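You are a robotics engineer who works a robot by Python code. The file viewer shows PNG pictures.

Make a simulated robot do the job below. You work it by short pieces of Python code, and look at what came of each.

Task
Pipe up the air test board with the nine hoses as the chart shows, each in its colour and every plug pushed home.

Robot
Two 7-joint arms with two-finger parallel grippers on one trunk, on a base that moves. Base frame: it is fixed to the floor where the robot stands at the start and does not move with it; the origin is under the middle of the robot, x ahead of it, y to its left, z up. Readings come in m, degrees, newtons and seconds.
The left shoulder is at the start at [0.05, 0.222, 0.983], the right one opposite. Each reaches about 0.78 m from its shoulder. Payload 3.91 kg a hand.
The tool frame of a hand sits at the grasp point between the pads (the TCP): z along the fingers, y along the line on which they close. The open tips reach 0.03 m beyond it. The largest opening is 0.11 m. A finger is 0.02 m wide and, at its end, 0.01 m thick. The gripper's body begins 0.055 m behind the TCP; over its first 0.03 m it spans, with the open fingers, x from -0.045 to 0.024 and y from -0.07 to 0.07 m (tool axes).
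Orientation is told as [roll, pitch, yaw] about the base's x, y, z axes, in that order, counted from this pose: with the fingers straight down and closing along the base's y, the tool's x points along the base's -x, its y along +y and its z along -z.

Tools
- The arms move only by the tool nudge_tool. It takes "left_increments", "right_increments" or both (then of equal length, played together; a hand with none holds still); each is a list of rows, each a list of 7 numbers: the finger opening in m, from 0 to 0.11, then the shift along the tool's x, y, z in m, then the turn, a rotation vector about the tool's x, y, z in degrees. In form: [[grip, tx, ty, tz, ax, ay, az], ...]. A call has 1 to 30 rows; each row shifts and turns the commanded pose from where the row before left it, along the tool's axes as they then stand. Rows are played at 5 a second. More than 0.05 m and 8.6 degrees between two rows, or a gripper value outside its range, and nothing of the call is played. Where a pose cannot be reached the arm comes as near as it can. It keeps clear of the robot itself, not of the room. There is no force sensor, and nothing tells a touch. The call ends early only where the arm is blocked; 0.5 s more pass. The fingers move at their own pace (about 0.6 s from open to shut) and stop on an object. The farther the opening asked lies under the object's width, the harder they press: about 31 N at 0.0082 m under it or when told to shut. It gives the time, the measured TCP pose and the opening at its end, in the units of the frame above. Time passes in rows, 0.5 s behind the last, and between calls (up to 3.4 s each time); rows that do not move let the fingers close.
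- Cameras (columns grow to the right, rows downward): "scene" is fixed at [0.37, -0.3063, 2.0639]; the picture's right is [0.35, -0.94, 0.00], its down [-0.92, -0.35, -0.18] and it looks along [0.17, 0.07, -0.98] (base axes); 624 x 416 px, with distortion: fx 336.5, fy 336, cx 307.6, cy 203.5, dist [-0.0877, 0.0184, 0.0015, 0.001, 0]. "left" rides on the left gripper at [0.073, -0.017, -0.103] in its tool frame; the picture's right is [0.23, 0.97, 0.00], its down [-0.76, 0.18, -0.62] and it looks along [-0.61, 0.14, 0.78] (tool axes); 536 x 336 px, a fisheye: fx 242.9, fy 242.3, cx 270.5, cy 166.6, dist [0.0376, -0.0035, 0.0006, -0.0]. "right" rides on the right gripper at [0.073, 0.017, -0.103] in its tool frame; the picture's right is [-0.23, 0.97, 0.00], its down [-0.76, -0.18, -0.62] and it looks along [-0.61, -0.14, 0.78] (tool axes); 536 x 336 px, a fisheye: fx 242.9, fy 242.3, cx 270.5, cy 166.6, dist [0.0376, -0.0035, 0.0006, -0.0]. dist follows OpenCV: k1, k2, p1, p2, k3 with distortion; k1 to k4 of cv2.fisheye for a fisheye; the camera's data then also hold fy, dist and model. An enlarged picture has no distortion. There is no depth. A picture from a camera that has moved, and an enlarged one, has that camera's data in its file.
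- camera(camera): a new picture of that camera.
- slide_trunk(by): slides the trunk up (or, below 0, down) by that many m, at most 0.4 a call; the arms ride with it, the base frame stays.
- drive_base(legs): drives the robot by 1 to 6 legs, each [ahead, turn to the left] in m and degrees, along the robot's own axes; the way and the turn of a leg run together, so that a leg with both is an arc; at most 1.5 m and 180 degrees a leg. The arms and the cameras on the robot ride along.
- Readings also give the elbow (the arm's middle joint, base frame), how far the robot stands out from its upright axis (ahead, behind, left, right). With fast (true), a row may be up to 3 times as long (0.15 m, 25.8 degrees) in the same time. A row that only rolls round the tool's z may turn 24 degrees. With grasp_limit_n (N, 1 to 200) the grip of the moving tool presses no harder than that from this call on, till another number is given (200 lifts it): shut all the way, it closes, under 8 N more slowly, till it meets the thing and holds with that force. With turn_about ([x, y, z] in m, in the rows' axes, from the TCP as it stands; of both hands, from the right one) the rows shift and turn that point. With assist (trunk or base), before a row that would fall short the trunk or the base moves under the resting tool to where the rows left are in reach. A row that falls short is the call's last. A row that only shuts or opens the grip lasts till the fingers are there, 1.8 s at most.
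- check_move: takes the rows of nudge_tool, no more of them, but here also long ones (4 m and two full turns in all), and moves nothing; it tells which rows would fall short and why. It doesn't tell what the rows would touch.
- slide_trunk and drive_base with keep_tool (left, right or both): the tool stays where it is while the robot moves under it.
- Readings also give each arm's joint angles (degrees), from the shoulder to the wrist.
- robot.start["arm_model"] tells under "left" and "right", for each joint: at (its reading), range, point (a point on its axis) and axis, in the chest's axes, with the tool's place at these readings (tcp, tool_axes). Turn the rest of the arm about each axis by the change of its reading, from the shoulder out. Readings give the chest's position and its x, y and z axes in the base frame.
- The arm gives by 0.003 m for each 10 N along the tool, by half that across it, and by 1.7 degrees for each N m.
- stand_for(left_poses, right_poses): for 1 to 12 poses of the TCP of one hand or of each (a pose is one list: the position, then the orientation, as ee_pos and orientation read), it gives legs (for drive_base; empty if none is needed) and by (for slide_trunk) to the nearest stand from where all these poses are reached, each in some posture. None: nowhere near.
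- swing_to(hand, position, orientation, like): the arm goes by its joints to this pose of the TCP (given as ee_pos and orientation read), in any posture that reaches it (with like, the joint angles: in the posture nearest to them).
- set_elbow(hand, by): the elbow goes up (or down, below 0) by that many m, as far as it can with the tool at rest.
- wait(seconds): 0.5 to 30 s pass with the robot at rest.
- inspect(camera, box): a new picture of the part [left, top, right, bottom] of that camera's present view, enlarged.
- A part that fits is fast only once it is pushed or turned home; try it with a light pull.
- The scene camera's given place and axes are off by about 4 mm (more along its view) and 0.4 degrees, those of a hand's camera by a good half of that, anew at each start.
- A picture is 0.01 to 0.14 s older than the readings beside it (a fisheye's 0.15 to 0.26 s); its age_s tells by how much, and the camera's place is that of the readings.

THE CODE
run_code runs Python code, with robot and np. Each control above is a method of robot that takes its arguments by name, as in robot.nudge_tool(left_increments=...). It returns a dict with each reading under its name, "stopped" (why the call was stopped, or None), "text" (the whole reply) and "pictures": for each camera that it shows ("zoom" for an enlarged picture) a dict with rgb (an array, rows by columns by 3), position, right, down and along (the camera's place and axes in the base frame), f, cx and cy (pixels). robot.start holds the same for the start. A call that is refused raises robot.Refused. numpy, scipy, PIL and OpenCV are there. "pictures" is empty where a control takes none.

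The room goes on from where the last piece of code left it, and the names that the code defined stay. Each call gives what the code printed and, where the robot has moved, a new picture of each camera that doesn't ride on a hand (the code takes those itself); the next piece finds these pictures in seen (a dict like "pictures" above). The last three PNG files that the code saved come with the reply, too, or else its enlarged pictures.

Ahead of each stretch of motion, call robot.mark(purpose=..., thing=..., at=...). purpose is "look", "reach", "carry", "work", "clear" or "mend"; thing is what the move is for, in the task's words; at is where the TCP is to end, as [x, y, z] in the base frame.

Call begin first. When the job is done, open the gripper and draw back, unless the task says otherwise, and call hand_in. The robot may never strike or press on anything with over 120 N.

Request:
begin()

```text
The code runs in /workdir/runs/start0.
time: 0.0
left_ee_pos: [0.2742, -0.0544, 1.1616]
left_orientation: [0.0, 0.0, 0.0]
left_gripper_width: 0.1098
left_joint angles: [140.8, -0.8, -77.5, 66.4, -43.2, 115.2, -95.8]
left_elbow: [0.2378, 0.2011, 1.2163]
right_ee_pos: [0.318, -0.459, 1.1416]
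right_orientation: [0.0, 0.0, -0.1]
right_gripper_width: 0.1101
right_joint angles: [135.2, -6.1, 78.6, 71.5, 48.4, 115.2, 100.1]
right_elbow: [0.2555, -0.2097, 1.1965]
trunk travel left (down, up): [-0.225, 0.257]
robot x, y, heading: [-0.0007, 0.0004, 0.0]
stands out: [0.362, 0.293, 0.293, 0.529]
chest position: [0.0001, 0.0006, 0.9832]
chest axes: [[1.0, 0.0, 0.0], [0.0, 1.0, 0.0], [0.0, 0.0, 1.0]]
at 0 s; pictures: scene
```

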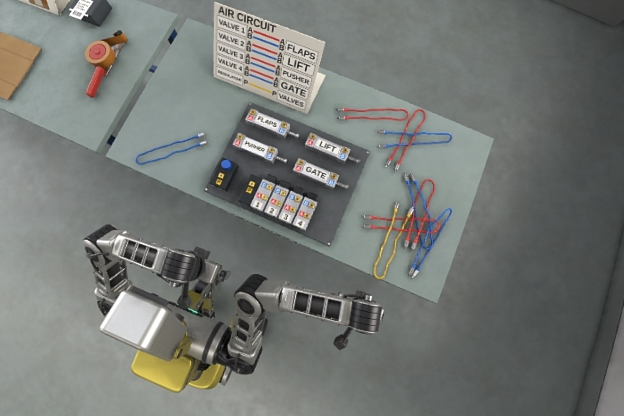

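```python
import numpy as np, cv2, json
from PIL import Image
print(robot.start.keys())
for k,v in robot.start.items():
    if k!='pictures': print(k, v)
def save(p,name):
    Image.fromarray(p['rgb']).save(name)
r=robot.inspect(camera='scene',box=[200,0,340,115]); p=r['pictures']; print(p.keys()); print(r['text'])
z=p['zoom']; print({k:v for k,v in z.items() if k!='rgb'}, z['rgb'].shape)
save(z,'chart.png')
r=robot.inspect(camera='scene',box=[190,90,380,255]); save(r['pictures']['zoom'],'board.png')
r=robot.inspect(camera='scene',box=[320,90,500,290]); save(r['pictures']['zoom'],'hoses.png')
```

```text
dict_keys(['stopped', 'text', 'time', 'left_ee_pos', 'left_orientation', 'left_gripper_width', 'left_joint angles', 'left_elbow', 'right_ee_pos', 'right_orientation', 'right_gripper_width', 'right_joint angles', 'right_elbow', 'trunk travel left (down, up)', 'robot x, y, heading', 'stands out', 'chest position', 'chest axes', 'pictures', 'arm_model'])
stopped None
text time: 0.0
left_ee_pos: [0.2742, -0.0544, 1.1616]
left_orientation: [0.0, 0.0, 0.0]
left_gripper_width: 0.1098
left_joint angles: [140.8, -0.8, -77.5, 66.4, -43.2, 115.2, -95.8]
left_elbow: [0.2378, 0.2011, 1.2163]
right_ee_pos: [0.318, -0.459, 1.1416]
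right_orientation: [0.0, 0.0, -0.1]
right_gripper_width: 0.1101
right_joint angles: [135.2, -6.1, 78.6, 71.5, 48.4, 115.2, 100.1]
right_elbow: [0.2555, -0.2097, 1.1965]
trunk travel left (down, up): [-0.225, 0.257]
robot x, y, heading: [-0.0007, 0.0004, 0.0]
stands out: [0.362, 0.293, 0.293, 0.529]
chest position: [0.0001, 0.0006, 0.9832]
chest axes: [[1.0, 0.0, 0.0], [0.0, 1.0, 0.0], [0.0, 0.0, 1.0]]
time 0.0
left_ee_pos [0.2742, -0.0544, 1.1616]
left_orientation [0.0, 0.0, 0.0]
left_gripper_width 0.1098
left_joint angles [140.8, -0.8, -77.5, 66.4, -43.2, 115.2, -95.8]
left_elbow [0.2378, 0.2011, 1.2163]
right_ee_pos [0.318, -0.459, 1.1416]
right_orientation [0.0, 0.0, -0.1]
right_gripper_width 0.1101
right_joint angles [135.2, -6.1, 78.6, 71.5, 48.4, 115.2, 100.1]
right_elbow [0.2555, -0.2097, 1.1965]
trunk travel left (down, up) [-0.225, 0.257]
robot x, y, heading [-0.0007, 0.0004, 0.0]
stands out [0.362, 0.293, 0.293, 0.529]
chest position [0.0001, 0.0006, 0.9832]
chest axes [[1.0, 0.0, 0.0], [0.0, 1.0, 0.0], [0.0, 0.0, 1.0]]
arm_model {'left': {'at': [140.77, -0.78, -77.49, 66.36, -43.25, 115.17, -95.8], 'range': [[-66.0, 170.0], [-23.0, 147.0], [-147.0, 147.0], [2.0, 144.0], [-164.0, 164.0], [-115.0, 115.0], [-172.0, 172.0]], 'point': [[0.05, 0.1578, 0.0], [0.05, 0.2222, 0.0], [0.1065, 0.221, 0.0692], [0.2347, 0.1987, 0.233], [0.2562, 0.1233, 0.2855], [0.2742, -0.0529, 0.3691], [0.2742, -0.0529, 0.3141]], 'axis': [[0.0, -1.0, 0.0], [-0.7746, 0.0, 0.6324], [-0.6324, 0.0136, -0.7746], [0.7544, -0.2166, -0.6197], [-0.0921, 0.8997, -0.4266], [0.9948, 0.1019, 0.0], [-0.0001, 0.0014, 1.0]], 'slides': [False, False, False, False, False, False, False], 'tcp': [0.2742, -0.0531, 0.1791], 'tool_axes': [[-1.0, -0.0008, -0.0001], [-0.0008, 1.0, -0.0014], [0.0001, -0.0014, -1.0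]]}, 'right': {'at': [135.16, -6.06, 78.6, 71.52, 48.4, 115.16, 100.1], 'range': [[-66.0, 170.0], [-23.0, 147.0], [-147.0, 147.0], [2.0, 144.0], [-164.0, 164.0], [-115.0, 115.0], [-172.0, 172.0]], 'point': [[0.05, -0.1578, 0.0], [0.05, -0.2222, 0.0], [0.1126, -0.2128, 0.0629], [0.2573, -0.2103, 0.2141], [0.2857, -0.2842, 0.2653], [0.3167, -0.4588, 0.3486], [0.3168, -0.4588, 0.2936]], 'axis': [[0.0, -1.0, 0.0], [0.709, 0.0, -0.7052], [0.7012, 0.1056, 0.7051], [0.7098, -0.1965, -0.6765], [0.1586, -0.8911, 0.4253], [0.9845, 0.1755, 0.0005], [0.0006, 0.0, -1.0]], 'slides': [False, False, False, False, False, False, False], 'tcp': [0.3169, -0.4588, 0.1586], 'tool_axes': [[-1.0, -0.0002, -0.0006], [-0.0002, 1.0, 0.0], [0.0006, 0.0, -1.0]]}}
dict_keys(['zoom'])
3.34 times; it has an f, cx and cy of its own
{'position': array([ 0.37  , -0.3063,  2.0639]), 'right': array([ 0.3531, -0.9356,  0.    ]), 'down': array([-0.9195, -0.347 , -0.1844]), 'along': array([ 0.1726,  0.0651, -0.9828]), 'f': 1125.1, 'cx': 444.2, 'cy': 712.6, 'age_s': 0.048} (414, 624, 3)
at 0 s; pictures: chart.png, board.png, hoses.png
```

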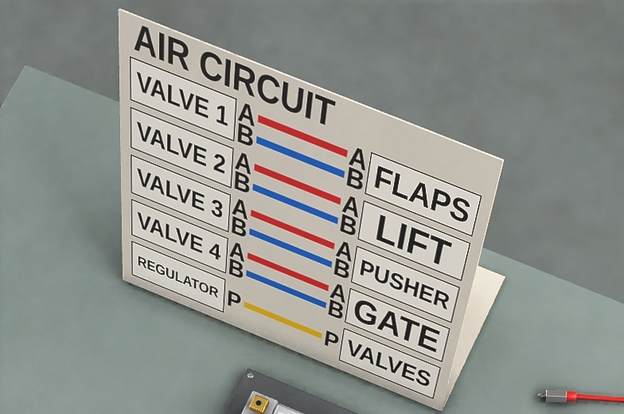

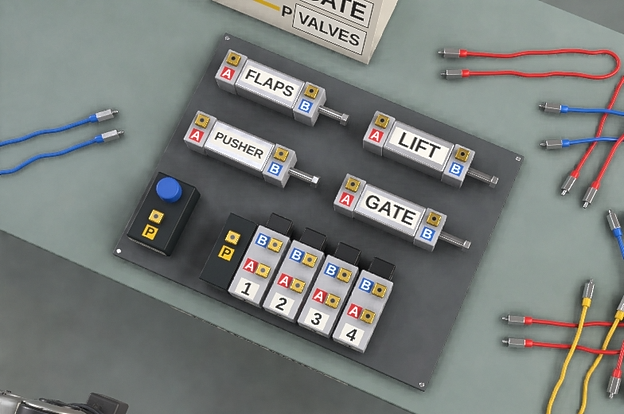

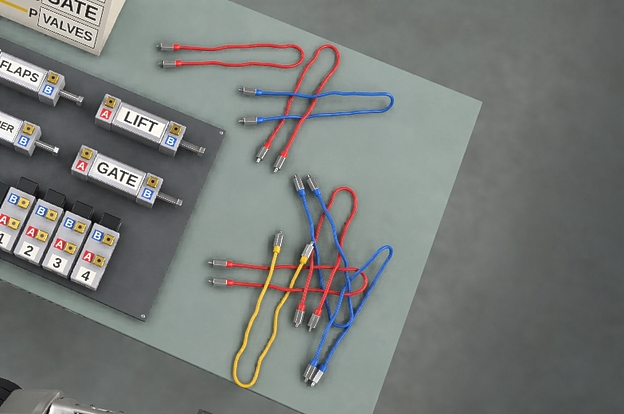

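```python
Z={}
def zoom(cam,box,name):
    r=robot.inspect(camera=cam,box=box); z=r['pictures']['zoom']; Z[name]=z; save(z,name+'.png'); print(name,z['f'],z['cx'],z['cy'],z['rgb'].shape); return z
zoom('scene',[355,165,459,234],'pileA')
zoom('scene',[355,215,459,284],'pileB')
zoom('scene',[330,100,460,180],'pileC')
```

```text
pileA 1967.6 -277.4 231.3 (414, 624, 3)
pileB 1961.0 -276.5 -66.2 (414, 624, 3)
pileC 1568.8 -104.8 510.1 (414, 624, 3)
at 0 s; pictures: pileA.png, pileB.png, pileC.png
```

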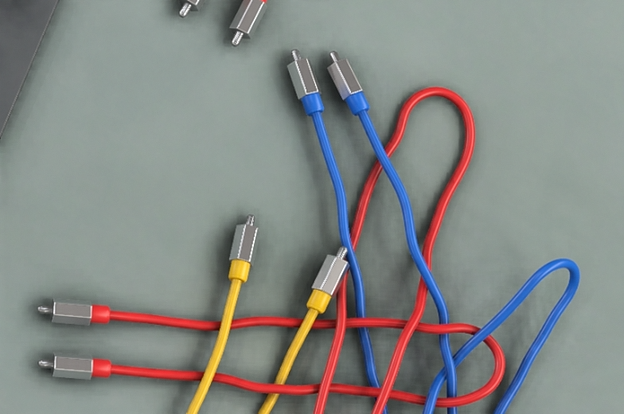

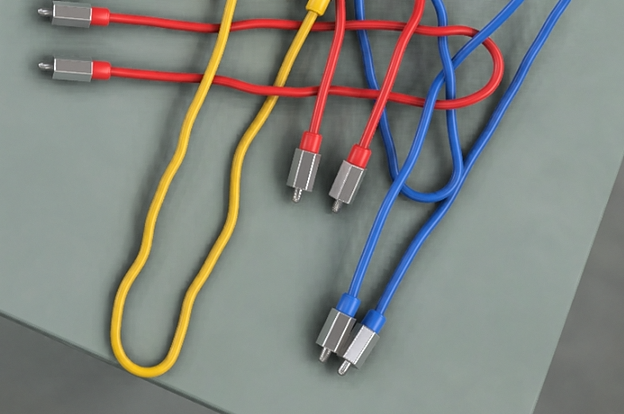

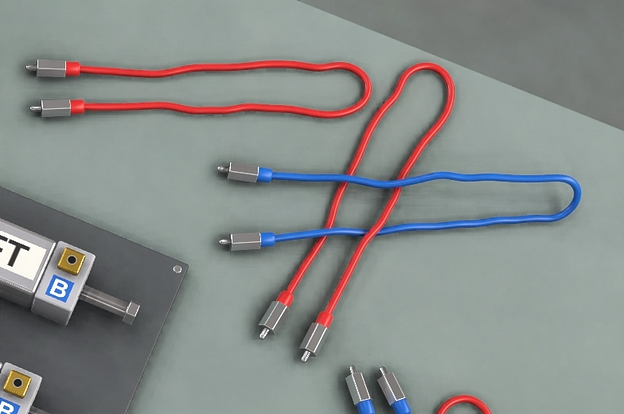

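```python
zoom('scene',[230,168,334,237],'valves')
zoom('scene',[120,115,224,184],'lefth')
zoom('scene',[200,100,304,169],'cylL')
```

```text
valves 2003.1 465.9 213.3 (414, 624, 3)
lefth 1903.5 1100.0 522.9 (414, 624, 3)
cylL 1957.6 641.6 615.0 (414, 624, 3)
at 0 s; pictures: valves.png, lefth.png, cylL.png
```

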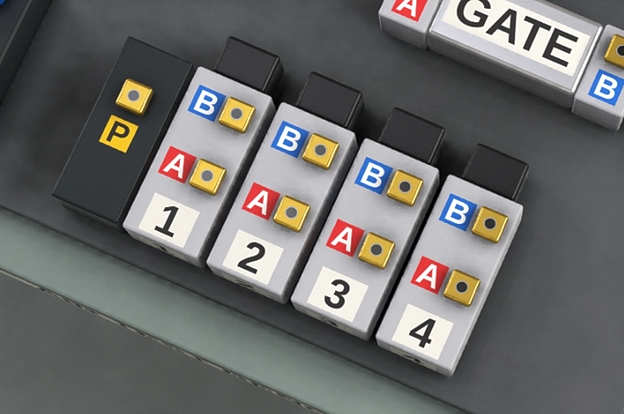

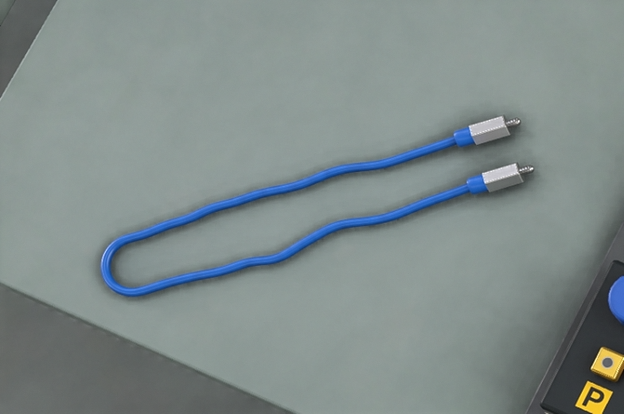

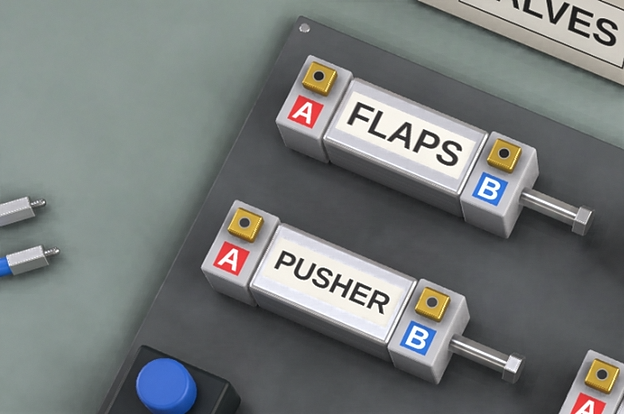

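```python
def cam(c,name=None):
    r=robot.camera(camera=c); p=r['pictures'][c]
    if name: Z[name]=p; save(p,name+'.png')
    return p
pl=cam('left','L0'); pr=cam('right','R0')
for p in (pl,pr): print({k:v for k,v in p.items() if k!='rgb'})
ps=cam('scene'); Z['S0']=ps; print({k:v for k,v in ps.items() if k!='rgb'})
zoom('scene',[70,215,400,400],'robot')
print([m for m in dir(robot) if not m.startswith('_')])
import time
```

```text
{'position': array([ 0.201 , -0.0707,  1.2652]), 'right': array([-0.2284,  0.9736, -0.0017]), 'down': array([0.7602, 0.1795, 0.6244]), 'along': array([ 0.6082,  0.1413, -0.7811]), 'f': 242.9, 'cx': 270.5, 'cy': 166.6, 'fy': 242.3, 'dist': array([ 0.0376, -0.0035,  0.0006, -0.    ]), 'model': 'fisheye', 'age_s': 0.182}
{'position': array([ 0.2436, -0.4431,  1.2436]), 'right': array([2.264e-01, 9.740e-01, 8.000e-04]), 'down': array([ 0.7617, -0.1775,  0.6231]), 'along': array([ 0.6071, -0.1405, -0.7821]), 'f': 242.9, 'cx': 270.5, 'cy': 166.6, 'fy': 242.3, 'dist': array([ 0.0376, -0.0035,  0.0006, -0.    ]), 'model': 'fisheye', 'age_s': 0.2}
{'position': array([ 0.37  , -0.3063,  2.0639]), 'right': array([ 0.3531, -0.9356,  0.    ]), 'down': array([-0.9195, -0.347 , -0.1844]), 'along': array([ 0.1726,  0.0651, -0.9828]), 'f': 336.5, 'cx': 307.6, 'cy': 203.5, 'fy': 336.0, 'dist': array([-0.0877,  0.0184,  0.0015,  0.001 ,  0.    ]), 'model': 'radial', 'age_s': 0.048}
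robot 599.2 454.0 9.1 (414, 624, 3)
['Refused', 'start']
at 0 s; pictures: L0.png, R0.png, robot.png
```

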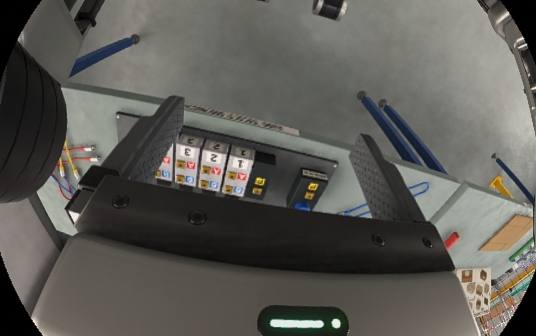

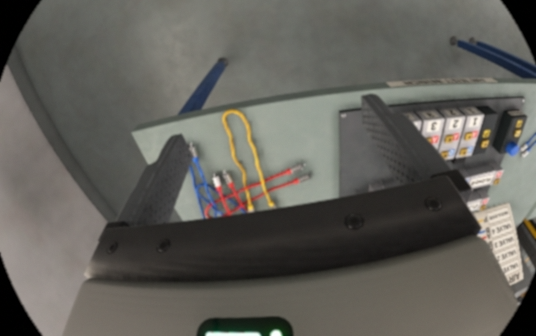

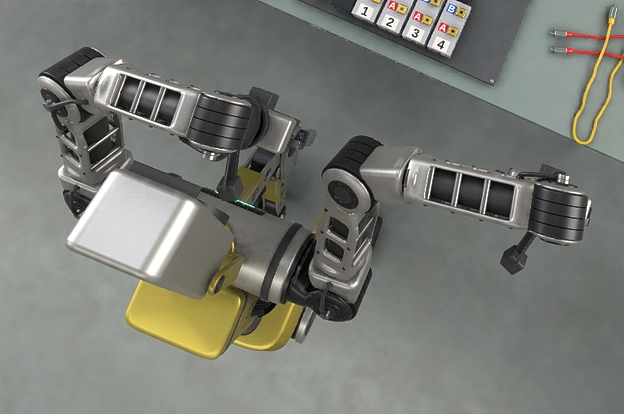

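```python
zoom('left',[150,110,350,230],'Lz0')
zoom('right',[390,85,530,180],'Rz0')
zoom('right',[170,100,340,215],'Rz1')
for n in ['Lz0','Rz0','Rz1']: print({k:v for k,v in Z[n].items() if k!='rgb'})
```

```text
Lz0 600.0 328.6 258.1 (536, 536, 3)
Rz0 431.6 -229.3 369.7 (536, 536, 3)
Rz1 717.5 320.5 297.8 (536, 536, 3)
{'position': array([ 0.201 , -0.0707,  1.2652]), 'right': array([-0.2284,  0.9736, -0.0017]), 'down': array([0.7602, 0.1795, 0.6244]), 'along': array([ 0.6082,  0.1413, -0.7811]), 'f': 600.0, 'cx': 328.6, 'cy': 258.1, 'age_s': 0.182}
{'position': array([ 0.2436, -0.4431,  1.2436]), 'right': array([2.264e-01, 9.740e-01, 8.000e-04]), 'down': array([ 0.7617, -0.1775,  0.6231]), 'along': array([ 0.6071, -0.1405, -0.7821]), 'f': 431.6, 'cx': -229.3, 'cy': 369.7, 'age_s': 0.2}
{'position': array([ 0.2436, -0.4431,  1.2436]), 'right': array([2.264e-01, 9.740e-01, 8.000e-04]), 'down': array([ 0.7617, -0.1775,  0.6231]), 'along': array([ 0.6071, -0.1405, -0.7821]), 'f': 717.5, 'cx': 320.5, 'cy': 297.8, 'age_s': 0.2}
at 0 s; pictures: Lz0.png, Rz0.png, Rz1.png
```

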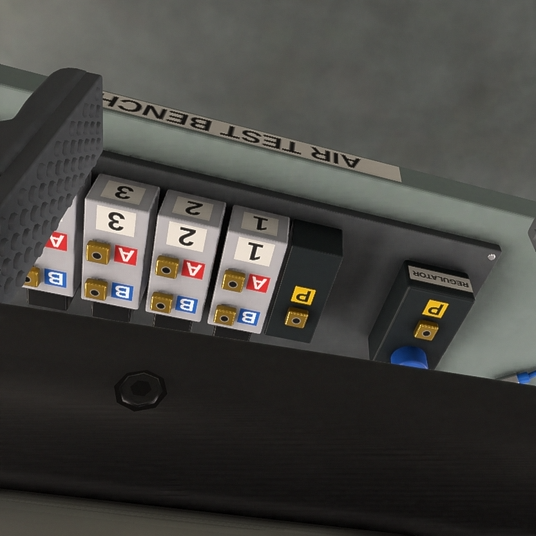

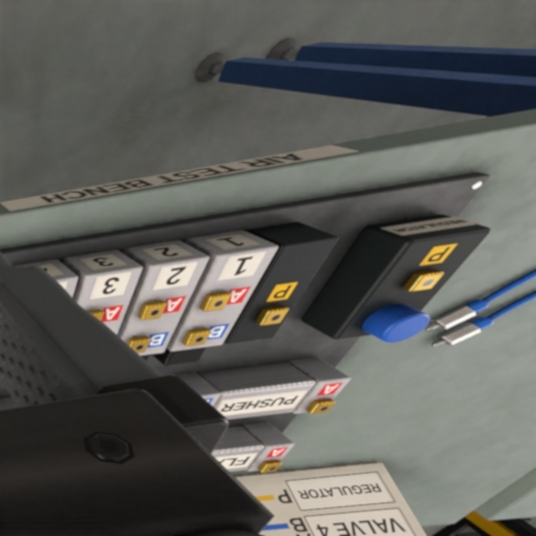

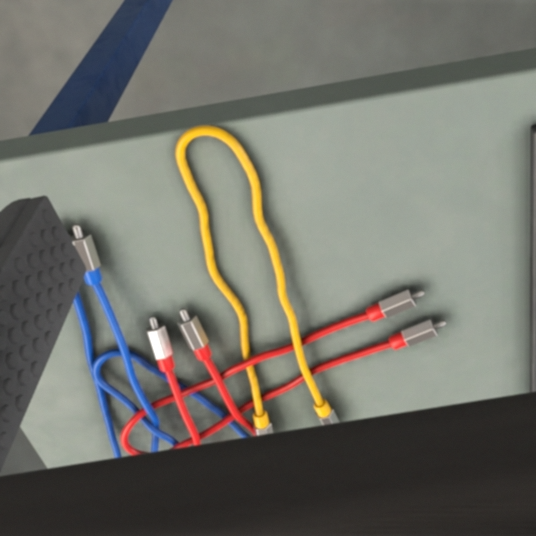

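```python
def ray(p,u,v):
    if 'model' in p and p['model']=='fisheye':
        K=np.array([[p['f'],0,p['cx']],[0,p['fy'],p['cy']],[0,0,1.]])
        x,y=cv2.fisheye.undistortPoints(np.array([[[u,v]]],float),K,np.array(p['dist'],float))[0,0]
    elif 'model' in p:
        K=np.array([[p['f'],0,p['cx']],[0,p['fy'],p['cy']],[0,0,1.]])
        x,y=cv2.undistortPoints(np.array([[[u,v]]],float),K,np.array(p['dist'],float))[0,0]
    else:
        x=(u-p['cx'])/p['f']; y=(v-p['cy'])/p['f']
    d=p['along']+x*p['right']+y*p['down']; return np.array(p['position'],float),d/np.linalg.norm(d)
def proj(p,X):
    X=np.asarray(X,float)-p['position']; c=np.array([X@p['right'],X@p['down'],X@p['along']])
    if 'model' in p:
        K=np.array([[p['f'],0,p['cx']],[0,p['fy'],p['cy']],[0,0,1.]])
        if p['model']=='fisheye':
            return cv2.fisheye.projectPoints(c.reshape(1,1,3),np.zeros(3),np.zeros(3),K,np.array(p['dist'],float))[0][0,0]
        return cv2.projectPoints(c.reshape(1,1,3),np.zeros(3),np.zeros(3),K,np.array(p['dist'],float))[0][0,0]
    return np.array([p['cx']+p['f']*c[0]/c[2],p['cy']+p['f']*c[1]/c[2]])
def tri(obs):
    A=np.zeros((3,3));b=np.zeros(3);R=[]
    for n,u,v in obs:
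        o,d=ray(Z[n] if isinstance(n,str) else n,u,v);M=np.eye(3)-np.outer(d,d);A+=M;b+=M@o;R.append((o,M))
    X=np.linalg.solve(A,b); return X,[round(float(np.linalg.norm(M@(X-o))),4) for o,M in R]
def onz(n,u,v,z):
    o,d=ray(Z[n] if isinstance(n,str) else n,u,v); return o+d*(z-o[2])/d[2]
np.set_printoptions(precision=4,suppress=True,linewidth=150)
print('P',tri([('valves',134,95),('Lz0',296,320),('Rz0',272,318)]))
print('1A',tri([('valves',207,175),('Lz0',233,283),('Rz0',217,302)]))
print('1B',tri([('valves',236,114),('Lz0',225,318),('Rz0',198,338)]))
print('2A',tri([('valves',291,213),('Lz0',166,268),('Rz0',154,311)]))
print('3A',tri([('valves',376,250),('Lz0',97,255)]))
print('3B',tri([('valves',404,187),('Lz0',94,291)]))
print('regP',tri([('lefth',607,363),('Lz0',426,332),('Rz0',426,283)]))
print('pushA',tri([('cylL',244,223),('Rz0',321,407)]))
print('red1',tri([('pileB',72,15),('Rz1',419,334)]))
print('red2',tri([('pileB',72,69),('Rz1',396,304)]))
print('red3',tri([('pileB',303,170),('Rz1',194,334)]))
print('red4',tri([('pileB',346,183),('Rz1',160,342)]))
print('blue',tri([('pileB',334,331),('Rz1',87,253)]))
print('bl1',tri([('lefth',502,177),('Rz0',457,317)]))
print('bl2',tri([('lefth',489,130),('Rz0',462,333)]))
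```

```text
P (array([ 0.5749, -0.0134,  0.8808]), [0.0001, 0.0008, 0.0008])
1A (array([ 0.5438, -0.0735,  0.8808]), [0.0008, 0.0012, 0.0019])
1B (array([ 0.5856, -0.0756,  0.8812]), [0.0004, 0.0015, 0.0017])
2A (array([ 0.5401, -0.1297,  0.8813]), [0.0007, 0.0009, 0.0015])
3A (array([ 0.5375, -0.1855,  0.8841]), [0.0003, 0.0003])
3B (array([ 0.5791, -0.1879,  0.8837]), [0.0002, 0.0002])
regP (array([0.5628, 0.1048, 0.8819]), [0.0007, 0.0006, 0.0009])
pushA (array([0.7264, 0.1009, 0.8789]), [0.0008, 0.0008])
red1 (array([ 0.6158, -0.451 ,  0.8305]), [0.0008, 0.0008])
red2 (array([ 0.5835, -0.4628,  0.8292]), [0.0014, 0.0014])
red3 (array([ 0.5729, -0.6167,  0.8354]), [0.001, 0.001])
red4 (array([ 0.5745, -0.6443,  0.8359]), [0.0012, 0.0012])
blue (array([ 0.4856, -0.6643,  0.835 ]), [0.0009, 0.0009])
bl1 (array([0.6652, 0.2426, 0.832 ]), [0.0021, 0.0021])
bl2 (array([0.6931, 0.2653, 0.8311]), [0.0023, 0.0023])
at 0 s; pictures: none, as the robot has not moved
```

```python
def mosaic(z,xr=(0.42,1.08),yr=(-0.82,0.55),res=0.001,tiles=None):
    xs=np.arange(xr[1],xr[0],-res); ys=np.arange(yr[1],yr[0],-res)
    X,Y=np.meshgrid(xs,ys,indexing='ij'); P=np.stack([X,Y,np.full_like(X,z)],-1)
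    out=np.zeros(X.shape+(3,),np.uint8); best=np.full(X.shape,-1e9)
    for p in tiles:
        D=P-p['position']; a=D@p['along']; u=p['cx']+p['f']*(D@p['right'])/a; v=p['cy']+p['f']*(D@p['down'])/a
        h,w=p['rgb'].shape[:2]
        sc=np.minimum(np.minimum(u,w-1-u),np.minimum(v,h-1-v))
        im=cv2.remap(p['rgb'],u.astype(np.float32),v.astype(np.float32),cv2.INTER_LINEAR)
        m=(sc>best)&(sc>0); out[m]=im[m]; best[m]=sc[m]
    return out,xs,ys
def tiles_for(xr,yr,z=0.84):
    ps=Z['S0']; T=[]
    c=np.array([proj(ps,[x,y,z]) for x in np.linspace(*xr,12) for y in np.linspace(*yr,12)])
    u0,v0=c.min(0)-4;u1,v1=c.max(0)+4
    for u in np.arange(u0,u1,92):
        for v in np.arange(v0,v1,58):
            uu=min(max(u,0),624-104);vv=min(max(v,0),416-69)
            if ((c[:,0]>uu-14)&(c[:,0]<uu+118)&(c[:,1]>vv-14)&(c[:,1]<vv+83)).any():
                T.append(robot.inspect(camera='scene',box=[int(uu),int(vv),int(uu)+104,int(vv)+69])['pictures']['zoom'])
    return T
def gridimg(im,xs,ys,step=0.05):
    im=im.copy();res=xs[0]-xs[1]
    for x in np.arange(np.ceil(xs[-1]/step)*step,xs[0],step):
        r=int(round((xs[0]-x)/res)); cv2.line(im,(0,r),(8,r),(255,255,0),1); cv2.putText(im,'%.2f'%x,(10,r+4),0,0.4,(255,255,0),1)
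        for y in np.arange(np.ceil(ys[-1]/step)*step,ys[0],step):
            c=int(round((ys[0]-y)/res)); cv2.drawMarker(im,(c,r),(255,255,0),cv2.MARKER_CROSS,5,1)
    for y in np.arange(np.ceil(ys[-1]/step)*step,ys[0],step):
        c=int(round((ys[0]-y)/res)); cv2.putText(im,'%.2f'%y,(c-16,12),0,0.4,(255,255,0),1)
    return im
T0=tiles_for((0.42,1.08),(-0.82,0.55)); print(len(T0))
im,xs,ys=mosaic(0.831,tiles=T0); Image.fromarray(gridimg(im,xs,ys)).save('map.png')
im,xs,ys=mosaic(0.831,(0.42,1.04),(-0.82,-0.3),0.0005,tiles=T0); Image.fromarray(gridimg(im,xs,ys)).save('mapR.png')
im,xs,ys=mosaic(0.881,(0.45,0.95),(-0.4,0.2),0.0005,tiles=T0); Image.fromarray(gridimg(im,xs,ys)).save('mapB.png')
```

```text
22
at 0 s; pictures: map.png, mapR.png, mapB.png
```

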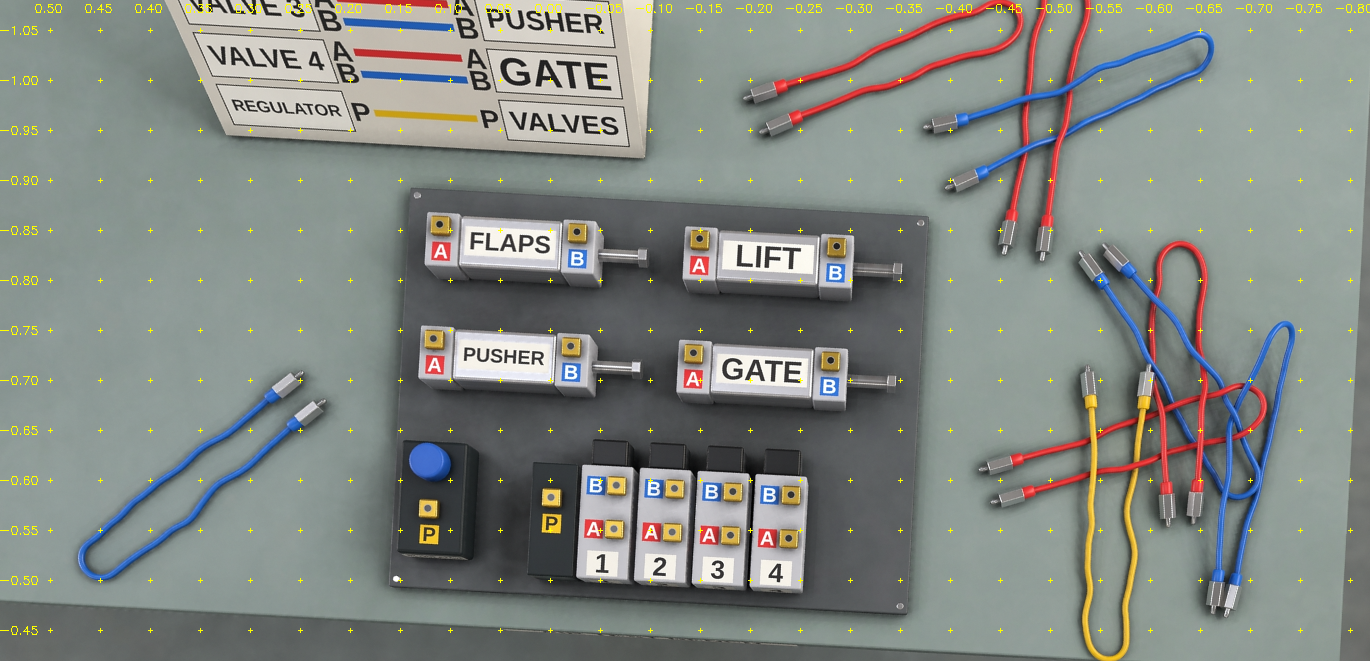

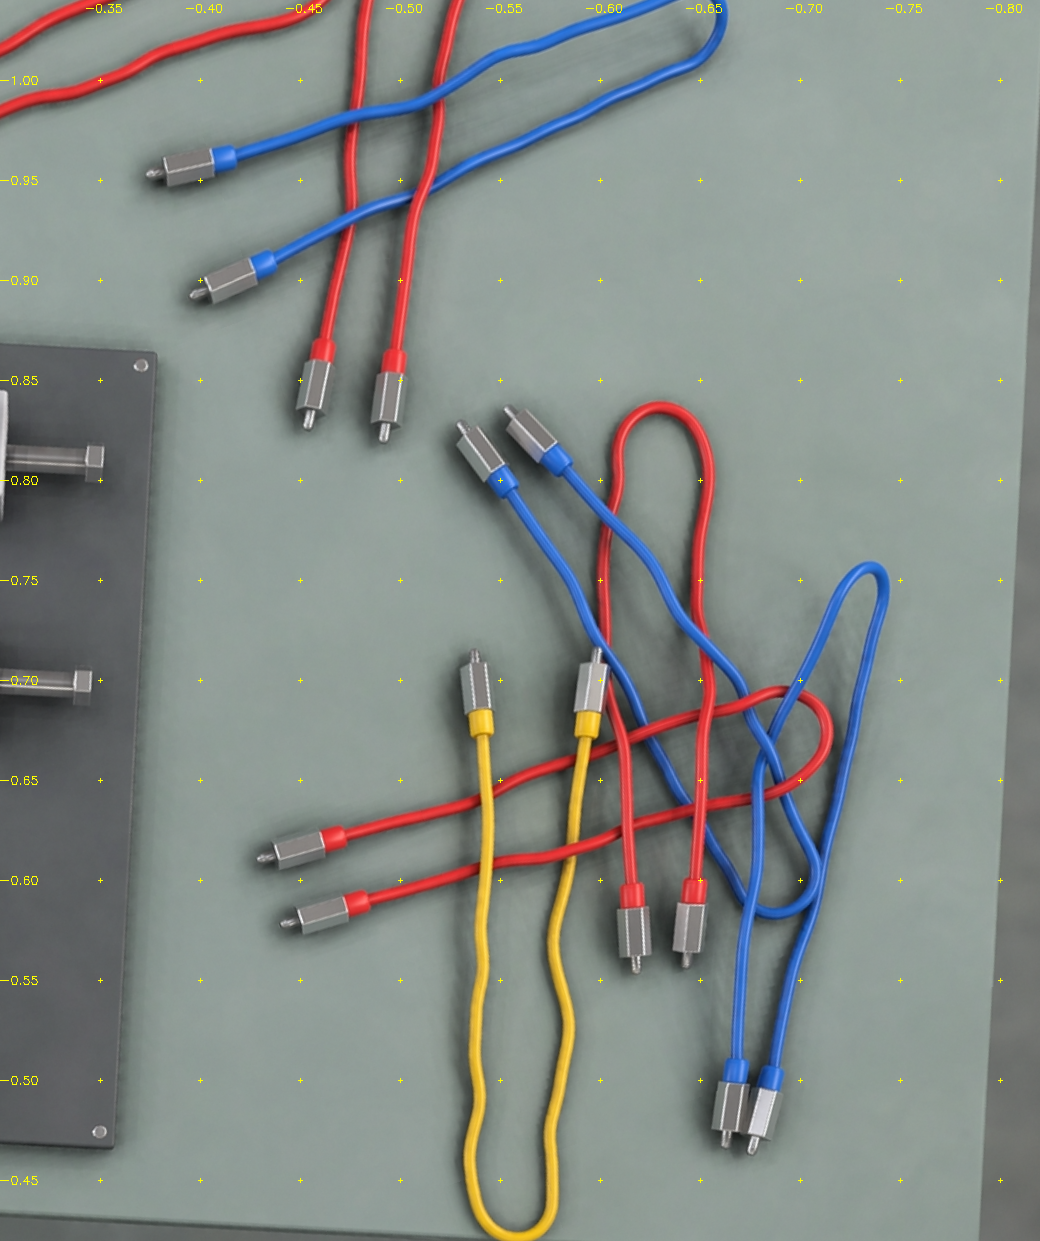

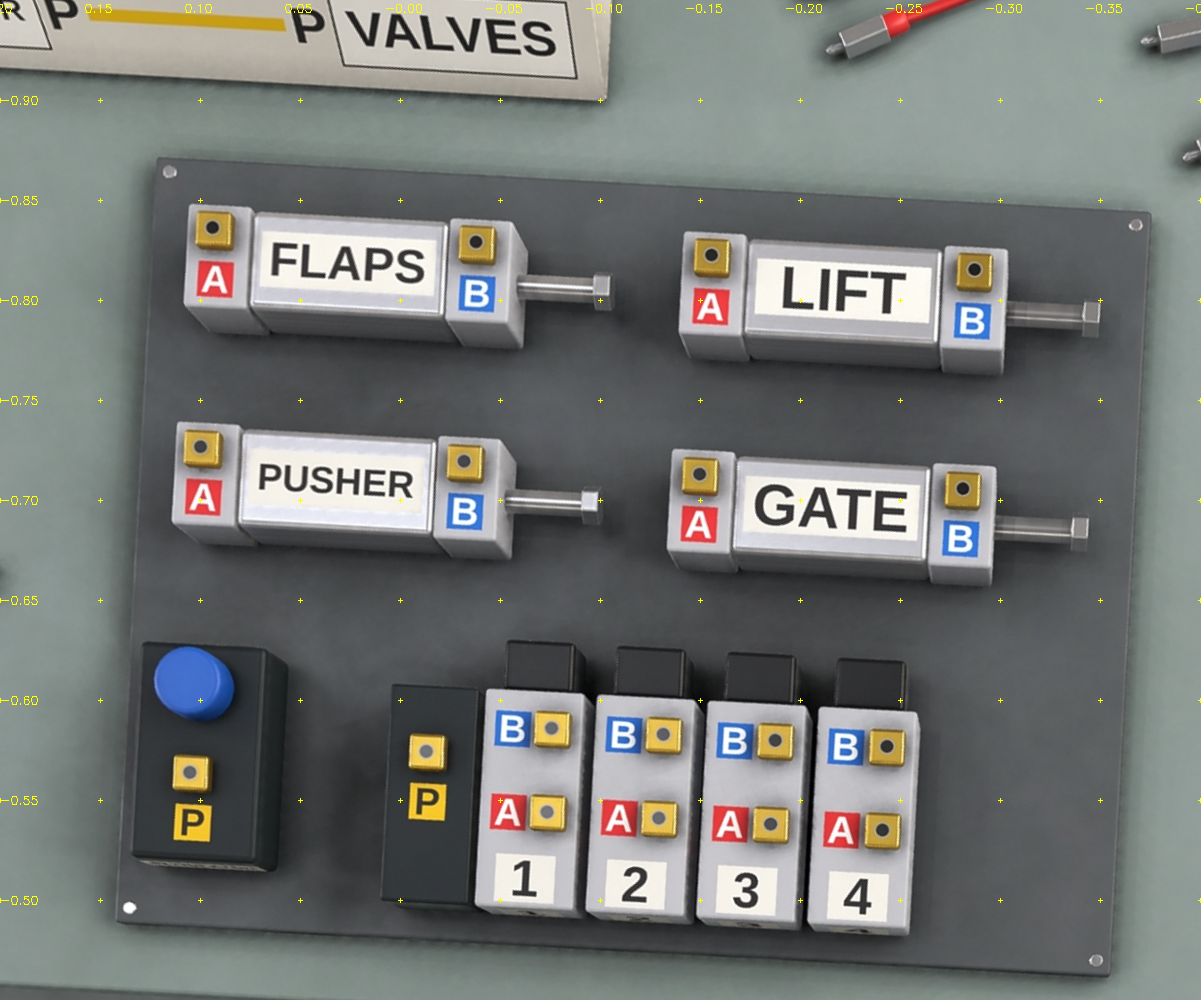

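```python
zoom('scene',[100,240,290,400],'robot2')
zoom('scene',[160,250,264,330],'robot3')
zoom('left',[230,0,430,130],'Lz1')
```

```text
robot2 809.2 598.5 -88.1 (414, 624, 3)
robot3 1667.1 797.0 -231.6 (414, 624, 3)
Lz1 483.2 94.7 536.0 (536, 536, 3)
at 0 s; pictures: robot2.png, robot3.png, Lz1.png
```

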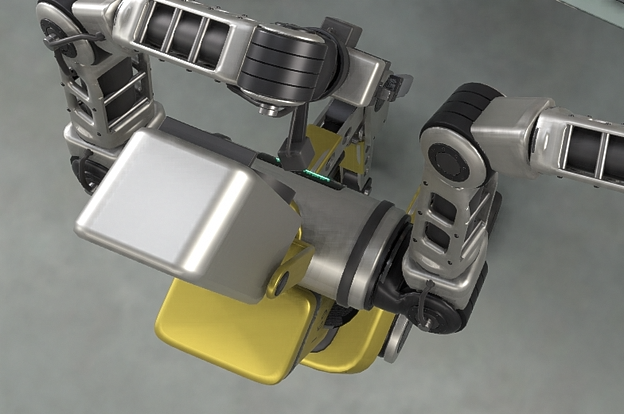

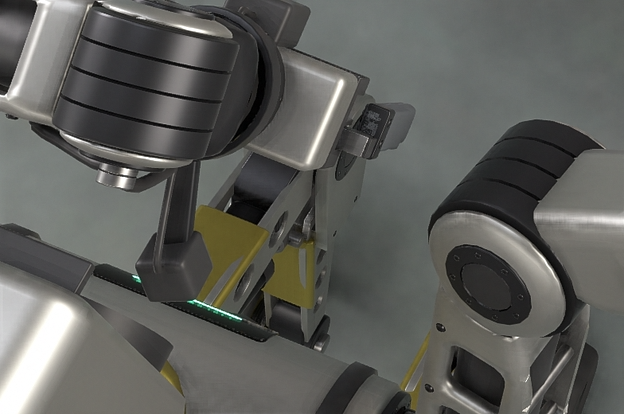

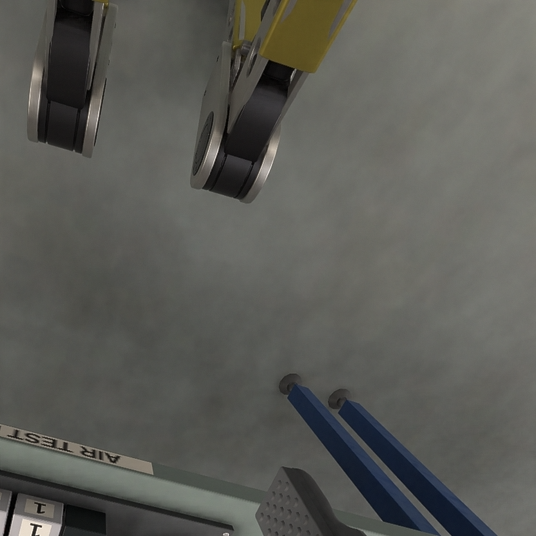

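```python
print('legL',onz('Lz1',289,383,0),onz('Lz1',339,398,0),'legR',onz('R0',223,61,0))
print('knee1',tri([('Lz1',205,145),('robot3',347,160)]))
print('knee2',tri([('Lz1',38,110),('robot3',322,342)]))
for uv in [(438,302),(493,139),(185,19),(107,157)]: print(onz('S0',*uv,0.823))
print('chart top',[ray(Z['chart'],*uv) for uv in [(118,8),(504,160)]])
print('chart bottom',[onz('chart',*uv,0.823) for uv in [(122,278),(442,410),(506,278)]])
from scipy.spatial.transform import Rotation as Rot
AM=robot.start['arm_model']
R0_=np.diag([-1.,1,-1])
def R_from_rpy(o): return Rot.from_euler('xyz',o,degrees=True).as_matrix()@R0_
def rpy_from_R(R): return Rot.from_matrix(R@R0_.T).as_euler('xyz',degrees=True)
def rodr(a,t):
    K=np.array([[0,-a[2],a[1]],[a[2],0,-a[0]],[-a[1],a[0],0]]); return np.eye(3)+np.sin(t)*K+(1-np.cos(t))*K@K
MOD={}
for h in ('left','right'):
    m=AM[h]; ax=np.array(m['axis']); ax/=np.linalg.norm(ax,axis=1)[:,None]
    MOD[h]=dict(at=np.array(m['at']),rng=np.array(m['range']),pt=np.array(m['point']),ax=ax,tcp=np.array(m['tcp']),R=np.array(m['tool_axes']).T)
def fk(h,q,full=False):
    m=MOD[h];R=np.eye(3);t=np.zeros(3);P=[];A=[]
    for i in range(7):
        P.append(R@m['pt'][i]+t);A.append(R@m['ax'][i])
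        Ri=rodr(m['ax'][i],np.radians(q[i]-m['at'][i])); t=t+R@(m['pt'][i]-Ri@m['pt'][i]); R=R@Ri
    p=R@m['tcp']+t;Rt=R@m['R']
    return (p,Rt,np.array(P),np.array(A)) if full else (p,Rt)
for h in ('left','right'):
    p,R,P,A=fk(h,np.zeros(7),True); print(h,p,'\n',R,'\n',P,'\n',A)
```

```text
legL [0.5571 0.5441 0.    ] [0.5641 0.6965 0.    ] legR [ 0.479  -0.7464  0.    ]
knee1 (array([0.1648, 0.0506, 0.5287]), [0.0043, 0.0043])
knee2 (array([ 0.1743, -0.1005,  1.1253]), [0.028, 0.028])
[ 0.415  -0.7937  0.823 ]
[ 1.0978 -0.8263  0.823 ]
[1.1692 0.5697 0.823 ]
[0.4827 0.5927 0.823 ]
Traceback (most recent call last):
  File "code9", line 6, in <module>
    print('chart top',[ray(Z['chart'],*uv) for uv in [(118,8),(504,160)]])
                           ~^^^^^^^^^
KeyError: 'chart'
at 0 s; pictures: none, as the robot has not moved
```

```python
zoom('scene',[200,0,340,115],'chart')
print('chart bottom',[onz('chart',*uv,0.823) for uv in [(122,278),(442,410),(506,278)]])
for zz in (1.05,1.1,1.15): print([onz('chart',*uv,zz) for uv in [(118,8),(504,160)]])
from scipy.spatial.transform import Rotation as Rot
AM=robot.start['arm_model']
R0_=np.diag([-1.,1,-1])
def R_from_rpy(o): return Rot.from_euler('xyz',o,degrees=True).as_matrix()@R0_
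def rpy_from_R(R): return Rot.from_matrix(R@R0_.T).as_euler('xyz',degrees=True)
def rodr(a,t):
    K=np.array([[0,-a[2],a[1]],[a[2],0,-a[0]],[-a[1],a[0],0]]); return np.eye(3)+np.sin(t)*K+(1-np.cos(t))*K@K
MOD={}
for h in ('left','right'):
    m=AM[h]; ax=np.array(m['axis']); ax/=np.linalg.norm(ax,axis=1)[:,None]
    MOD[h]=dict(at=np.array(m['at']),rng=np.array(m['range']),pt=np.array(m['point']),ax=ax,tcp=np.array(m['tcp']),R=np.array(m['tool_axes']).T)
def fk(h,q,full=False):
    m=MOD[h];R=np.eye(3);t=np.zeros(3);P=[];A=[]
    for i in range(7):
        P.append(R@m['pt'][i]+t);A.append(R@m['ax'][i])
        Ri=rodr(m['ax'][i],np.radians(q[i]-m['at'][i])); t=t+R@(m['pt'][i]-Ri@m['pt'][i]); R=R@Ri
    p=R@m['tcp']+t;Rt=R@m['R']
    return (p,Rt,np.array(P),np.array(A)) if full else (p,Rt)
for h in ('left','right'):
    p,R,P,A=fk(h,np.zeros(7),True); print(h,p,'\n',R,'\n',P,'\n',A)
import os; print(os.cpu_count())
try:
    import numba; print('numba')
except Exception as e: print(e)
import shutil; print(shutil.which('gcc'))
```

```text
chart 1125.1 444.2 712.6 (414, 624, 3)
chart bottom [array([0.9508, 0.3295, 0.823 ]), array([ 0.9274, -0.0932,  0.823 ]), array([ 1.1149, -0.1052,  0.823 ])]
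[array([1.1253, 0.3409, 1.05  ]), array([ 1.1007, -0.0952,  1.05  ])]
[array([1.088, 0.309, 1.1  ]), array([ 1.0646, -0.1056,  1.1   ])]
[array([1.0508, 0.2771, 1.15  ]), array([ 1.0286, -0.116 ,  1.15  ])]
left [ 0.05    0.2222 -0.7757] 
 [[-1.      0.      0.0001]
 [ 0.      1.      0.    ]
 [-0.0001  0.     -1.    ]] 
 [[ 0.05    0.1578  0.    ]
 [ 0.05    0.2222  0.    ]
 [ 0.05    0.2222 -0.0893]
 [ 0.0699  0.2222 -0.2976]
 [ 0.05    0.2222 -0.3898]
 [ 0.0499  0.2222 -0.5857]
 [ 0.05    0.2222 -0.6407]] 
 [[ 0.     -1.      0.    ]
 [ 1.      0.      0.    ]
 [-0.     -0.      1.    ]
 [ 0.     -1.     -0.    ]
 [-0.0001 -0.      1.    ]
 [ 0.     -1.      0.    ]
 [-0.0001 -0.      1.    ]]
right [ 0.05   -0.2222 -0.7756] 
 [[-1.     -0.      0.    ]
 [-0.      1.     -0.0001]
 [-0.     -0.0001 -1.    ]] 
 [[ 0.05   -0.1578  0.    ]
 [ 0.05   -0.2222  0.    ]
 [ 0.05   -0.2222 -0.0892]
 [ 0.07   -0.2222 -0.2976]
 [ 0.0499 -0.2222 -0.3897]
 [ 0.05   -0.2221 -0.5856]
 [ 0.0499 -0.2222 -0.6406]] 
 [[ 0.     -1.      0.    ]
 [-1.      0.      0.0001]
 [-0.      0.     -1.    ]
 [-0.0001 -1.      0.    ]
 [-0.      0.     -1.    ]
 [-0.     -1.      0.    ]
 [ 0.     -0.0001 -1.    ]]
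2
No module named 'numba'
None
at 0 s; pictures: chart.png
```

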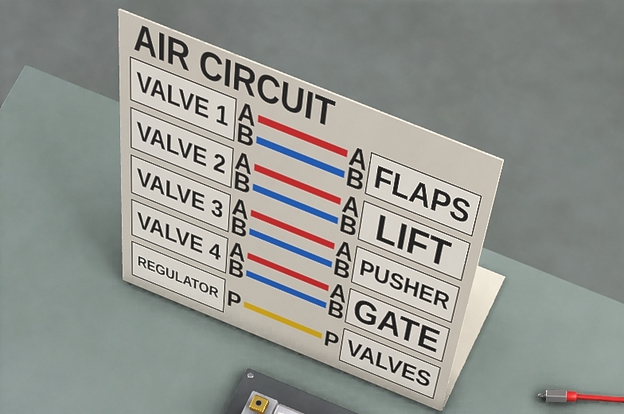

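```python
RNG=MOD['left']['rng']
def Rx(t): c,s=np.cos(t),np.sin(t);o=np.ones_like(c);z=0*c; return np.stack([np.stack([o,z,z],-1),np.stack([z,c,-s],-1),np.stack([z,s,c],-1)],-2)
def Ry(t): c,s=np.cos(t),np.sin(t);o=np.ones_like(c);z=0*c; return np.stack([np.stack([c,z,s],-1),np.stack([z,o,z],-1),np.stack([-s,z,c],-1)],-2)
def Rz(t): c,s=np.cos(t),np.sin(t);o=np.ones_like(c);z=0*c; return np.stack([np.stack([c,-s,z],-1),np.stack([s,c,z],-1),np.stack([z,z,o],-1)],-2)
UE=np.array([0.02,0,-0.2976]); EW=np.array([-0.02,0,-0.2881]); LT=0.19
PSI=np.radians(np.arange(-180,180,5.))
def ik_all(h,p,R,psi=PSI):
    """p,R in the chest frame -> q [2,npsi,7], elbow [npsi,3]"""
    sg=1 if h=='left' else -1
    S=np.array([0.05,sg*0.2222,0]); W=p-LT*R[:,2]; v=W-S; d=np.linalg.norm(v)
    a,b=np.linalg.norm(UE),np.linalg.norm(EW); c=(d*d-a*a-b*b)/(2*a*b)
    if abs(c)>1: return None,None
    q4=np.arccos(c)+np.arctan2(.02,.2976)+np.arctan2(.02,.2881)
    R4=Ry(np.array(-q4)); w0=UE+R4@EW; e1=w0/np.linalg.norm(w0); e2=UE-(UE@e1)*e1; e2/=np.linalg.norm(e2); F0=np.stack([e1,e2,np.cross(e1,e2)],1)
    n=v/d; dn=np.array([0,0,-1.]); u=dn-(dn@n)*n; u/=np.linalg.norm(u); w=np.cross(n,u)
    E2=np.cos(psi)[:,None]*u+np.sin(psi)[:,None]*w
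    F=np.stack([np.broadcast_to(n,E2.shape),E2,np.cross(n,E2)],-1); Rs=F@F0.T
    # Rs=Ry(-q1)Rx(sg q2)Rz(sg q3)
    b2=np.arcsin(np.clip(-Rs[:,1,2],-1,1)); a1=np.arctan2(Rs[:,0,2],Rs[:,2,2]); c3=np.arctan2(Rs[:,1,0],Rs[:,1,1])
    Rw=np.swapaxes(Rs@R4,1,2)@(R@R0_.T)
    be=np.arccos(np.clip(Rw[:,2,2],-1,1)); al=np.arctan2(Rw[:,1,2],Rw[:,0,2]); ga=np.arctan2(Rw[:,2,1],-Rw[:,2,0])
    wrap=lambda x:(x+np.pi)%(2*np.pi)-np.pi
    Q=[]
    for (A,B,G) in ((al,be,ga),(wrap(al+np.pi),-be,wrap(ga+np.pi))):
        Q.append(np.stack([-a1,sg*b2,sg*c3,np.full_like(a1,q4),sg*A,-B,sg*G],-1))
    return np.degrees(np.array(Q)), S+Rs@UE
for h in ('left','right'):
    q=np.array([50,30,-20,70,40,-50,60.]);p,R=fk(h,q);Q,E=ik_all(h,p,R); d=np.abs(Q-q).max(-1); i=np.unravel_index(d.argmin(),d.shape); print(Q[i],d.min(), fk(h,Q[i])[0]-p)
DN=np.array([0,0,-1.])
def azv(a): a=np.radians(a); return np.array([np.cos(a),np.sin(a),0])
def R_pick(az,phi):
    d=azv(az);f=np.radians(abs(phi));z=np.cos(f)*d+np.sin(f)*DN;x=np.sign(phi)*(np.sin(f)*d-np.cos(f)*DN);return np.stack([x,np.cross(z,x),z],1)
def R_ins(az,phi):
    a=azv(az);f=np.radians(abs(phi));z=np.cos(f)*DN+np.sin(f)*a;x=np.sign(phi)*(np.sin(f)*DN-np.cos(f)*a);return np.stack([x,np.cross(z,x),z],1)
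def to_chest(st,p,R):
    B=Rz(np.array(np.radians(st[2]))); return B.T@(p-np.array([st[0],st[1],st[3]])),B.T@R
def margins(h,st,p,R,psi=PSI):
    pc,Rc=to_chest(st,p,R);Q,E=ik_all(h,pc,Rc,psi)
    if Q is None: return None,None
    m=np.minimum(Q-RNG[:,0],RNG[:,1]-Q); m[...,3]=np.minimum(Q[...,3]-12,144-Q[...,3]); m=m.min(-1)
    sg=1 if h=='left' else -1
    bad=(E[:,2]+st[3]<0.99)|((sg*E[:,1]<0.2)&(E[:,0]<0.2))
    m[:,bad]=-50
    return Q,m
def best(h,st,p,R):
    Q,m=margins(h,st,p,R)
    if Q is None: return -99,None
    i=np.unravel_index(m.argmax(),m.shape); return m[i],Q[i]
PL={'BLa':(0.693,0.265,-55),'BLb':(0.665,0.243,-55),'R1a':(0.988,-0.213,107),'R1b':(0.955,-0.228,112),'B2a':(0.957,-0.394,100),'B2b':(0.90,-0.415,115),'R2a':(0.846,-0.457,172),'R2b':(0.841,-0.494,175),'B3a':(0.814,-0.54,35),'B3b':(0.823,-0.566,42),'R3a':(0.575,-0.617,183),'R3b':(0.577,-0.645,175),'R4a':(0.616,-0.449,105),'R4b':(0.583,-0.461,105),'B4a':(0.487,-0.665,172),'B4b':(0.484,-0.682,165),'Ya':(0.698,-0.538,3),'Yb':(0.697,-0.596,-7)}
PORT={'FA':(0.836,0.094),'FB':(0.829,-0.0375),'LA':(0.8225,-0.1555),'LB':(0.8155,-0.287),'PA':(0.7265,0.100),'PB':(0.7195,-0.032),'GA':(0.713,-0.1495),'GB':(0.706,-0.2815),'RP':(0.564,0.105),'VP':(0.5745,-0.013),'1B':(0.586,-0.0755),'1A':(0.544,-0.0735),'2B':(0.583,-0.1315),'2A':(0.541,-0.1293),'3B':(0.580,-0.1875),'3A':(0.538,-0.1852),'4B':(0.577,-0.2433),'4A':(0.535,-0.241)}
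def pick_pose0(k,phi):
    x,y,a=PL[k];R=R_pick(a,phi);return np.array([x,y,0.831])-0.025*R[:,2],R
def edge_x(y): return 0.415+(y+0.794)*0.049
t0=time.time()
for phi in (-45,-55):
  print('phi',phi)
  for hd in (0,30,45,60,90):
    out=[]
    for k in PL:
        ok=[]
        for y in np.arange(-1.1,0.5,0.1):
            st=(edge_x(y)-0.2,y,hd,1.2)
            if best('right',st,*pick_pose0(k,phi))[0]>5: ok.append(y)
        out.append('%s[%s]'%(k,'%.1f,%.1f'%(ok[0],ok[-1]) if ok else '-'))
    print(hd,' '.join(out))
print(time.time()-t0)
```

```text
[ 50.0826  30.2159 -20.3758  70.0132  40.1732 -49.8444  60.2337] 0.37579312845491586 [-0. -0.  0.]
[ 50.0721  30.2197 -20.3696  70.0213  40.1662 -49.8502  60.2398] 0.3696305554174941 [-0.0001 -0.     -0.    ]
phi -45
0 BLa[0.3,0.4] BLb[0.3,0.4] R1a[-] R1b[-] B2a[-] B2b[-] R2a[-] R2b[-] B3a[-0.7,-0.1] B3b[-0.7,-0.1] R3a[-0.6,-0.1] R3b[-0.7,-0.2] R4a[-0.7,0.0] R4b[-0.7,0.0] B4a[-0.8,-0.1] B4b[-0.8,-0.1] Ya[-0.7,0.1] Yb[-0.7,0.1]
30 BLa[0.1,0.4] BLb[0.1,0.4] R1a[-] R1b[-] B2a[-] B2b[-] R2a[-] R2b[-] B3a[-0.8,0.0] B3b[-0.9,-0.1] R3a[-0.8,-0.1] R3b[-0.8,-0.1] R4a[-0.8,0.0] R4b[-0.9,0.0] B4a[-0.9,-0.1] B4b[-1.0,-0.1] Ya[-0.8,0.1] Yb[-0.9,0.1]
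45 BLa[0.0,0.4] BLb[0.0,0.4] R1a[-] R1b[-] B2a[-] B2b[-0.4,-0.4] R2a[-] R2b[-] B3a[-0.9,-0.1] B3b[-0.9,-0.1] R3a[-0.9,-0.1] R3b[-0.9,-0.1] R4a[-0.9,0.0] R4b[-0.9,0.0] B4a[-1.0,-0.1] B4b[-1.0,-0.1] Ya[-0.9,0.1] Yb[-0.9,0.0]
60 BLa[0.0,0.4] BLb[0.0,0.3] R1a[-] R1b[-] B2a[-0.5,-0.4] B2b[-0.6,-0.3] R2a[-] R2b[-0.4,-0.4] B3a[-1.0,-0.1] B3b[-1.0,-0.2] R3a[-0.9,-0.1] R3b[-1.0,-0.2] R4a[-1.0,-0.1] R4b[-1.0,-0.1] B4a[-1.1,-0.2] B4b[-1.1,-0.2] Ya[-1.0,0.0] Yb[-1.0,0.0]
90 BLa[-0.1,0.4] BLb[-0.2,0.4] R1a[-] R1b[-] B2a[-0.6,-0.5] B2b[-0.7,-0.5] R2a[-] R2b[-] B3a[-1.1,-0.2] B3b[-1.1,-0.3] R3a[-1.1,-0.2] R3b[-1.1,-0.3] R4a[-1.1,-0.2] R4b[-1.1,-0.2] B4a[-1.1,-0.3] B4b[-1.1,-0.3] Ya[-1.1,-0.1] Yb[-1.1,-0.1]
phi -55
0 BLa[0.3,0.4] BLb[0.2,0.4] R1a[-] R1b[-] B2a[-] B2b[-] R2a[-] R2b[-] B3a[-0.7,-0.1] B3b[-0.7,-0.1] R3a[-0.7,-0.1] R3b[-0.7,-0.1] R4a[-0.7,0.0] R4b[-0.7,0.1] B4a[-0.8,0.0] B4b[-0.8,-0.1] Ya[-0.7,0.1] Yb[-0.7,0.1]
30 BLa[0.1,0.4] BLb[0.1,0.4] R1a[-] R1b[-] B2a[-] B2b[-] R2a[-] R2b[-] B3a[-0.8,0.0] B3b[-0.8,-0.1] R3a[-0.8,0.0] R3b[-0.9,-0.1] R4a[-0.8,0.0] R4b[-0.8,0.1] B4a[-1.0,-0.1] B4b[-1.0,-0.1] Ya[-0.8,0.1] Yb[-0.9,0.1]
45 BLa[0.0,0.4] BLb[0.0,0.3] R1a[-] R1b[-] B2a[-0.4,-0.4] B2b[-0.5,-0.3] R2a[-0.4,-0.3] R2b[-0.4,-0.3] B3a[-0.9,-0.1] B3b[-0.9,-0.1] R3a[-0.9,0.0] R3b[-0.9,-0.1] R4a[-0.9,0.0] R4b[-0.9,0.0] B4a[-1.0,-0.1] B4b[-1.1,-0.1] Ya[-0.9,0.1] Yb[-0.9,0.0]
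60 BLa[0.0,0.3] BLb[-0.1,0.3] R1a[-] R1b[-0.3,-0.2] B2a[-0.5,-0.3] B2b[-0.6,-0.3] R2a[-0.5,-0.2] R2b[-0.6,-0.3] B3a[-1.0,-0.1] B3b[-1.0,-0.1] R3a[-1.0,-0.1] R3b[-1.0,-0.1] R4a[-1.0,0.0] R4b[-1.0,0.0] B4a[-1.1,-0.1] B4b[-1.1,-0.2] Ya[-1.0,0.0] Yb[-1.0,0.0]
90 BLa[-0.2,0.4] BLb[-0.2,0.1] R1a[-] R1b[-0.4,-0.3] B2a[-0.6,-0.4] B2b[-0.7,-0.4] R2a[-0.6,-0.4] R2b[-0.7,-0.4] B3a[-1.1,-0.2] B3b[-1.1,-0.3] R3a[-1.1,-0.2] R3b[-1.1,-0.3] R4a[-1.1,-0.2] R4b[-1.1,-0.2] B4a[-1.1,-0.3] B4b[-1.1,-0.3] Ya[-1.1,-0.1] Yb[-1.1,-0.1]
0.8164408206939697
at 0 s; pictures: none, as the robot has not moved
```

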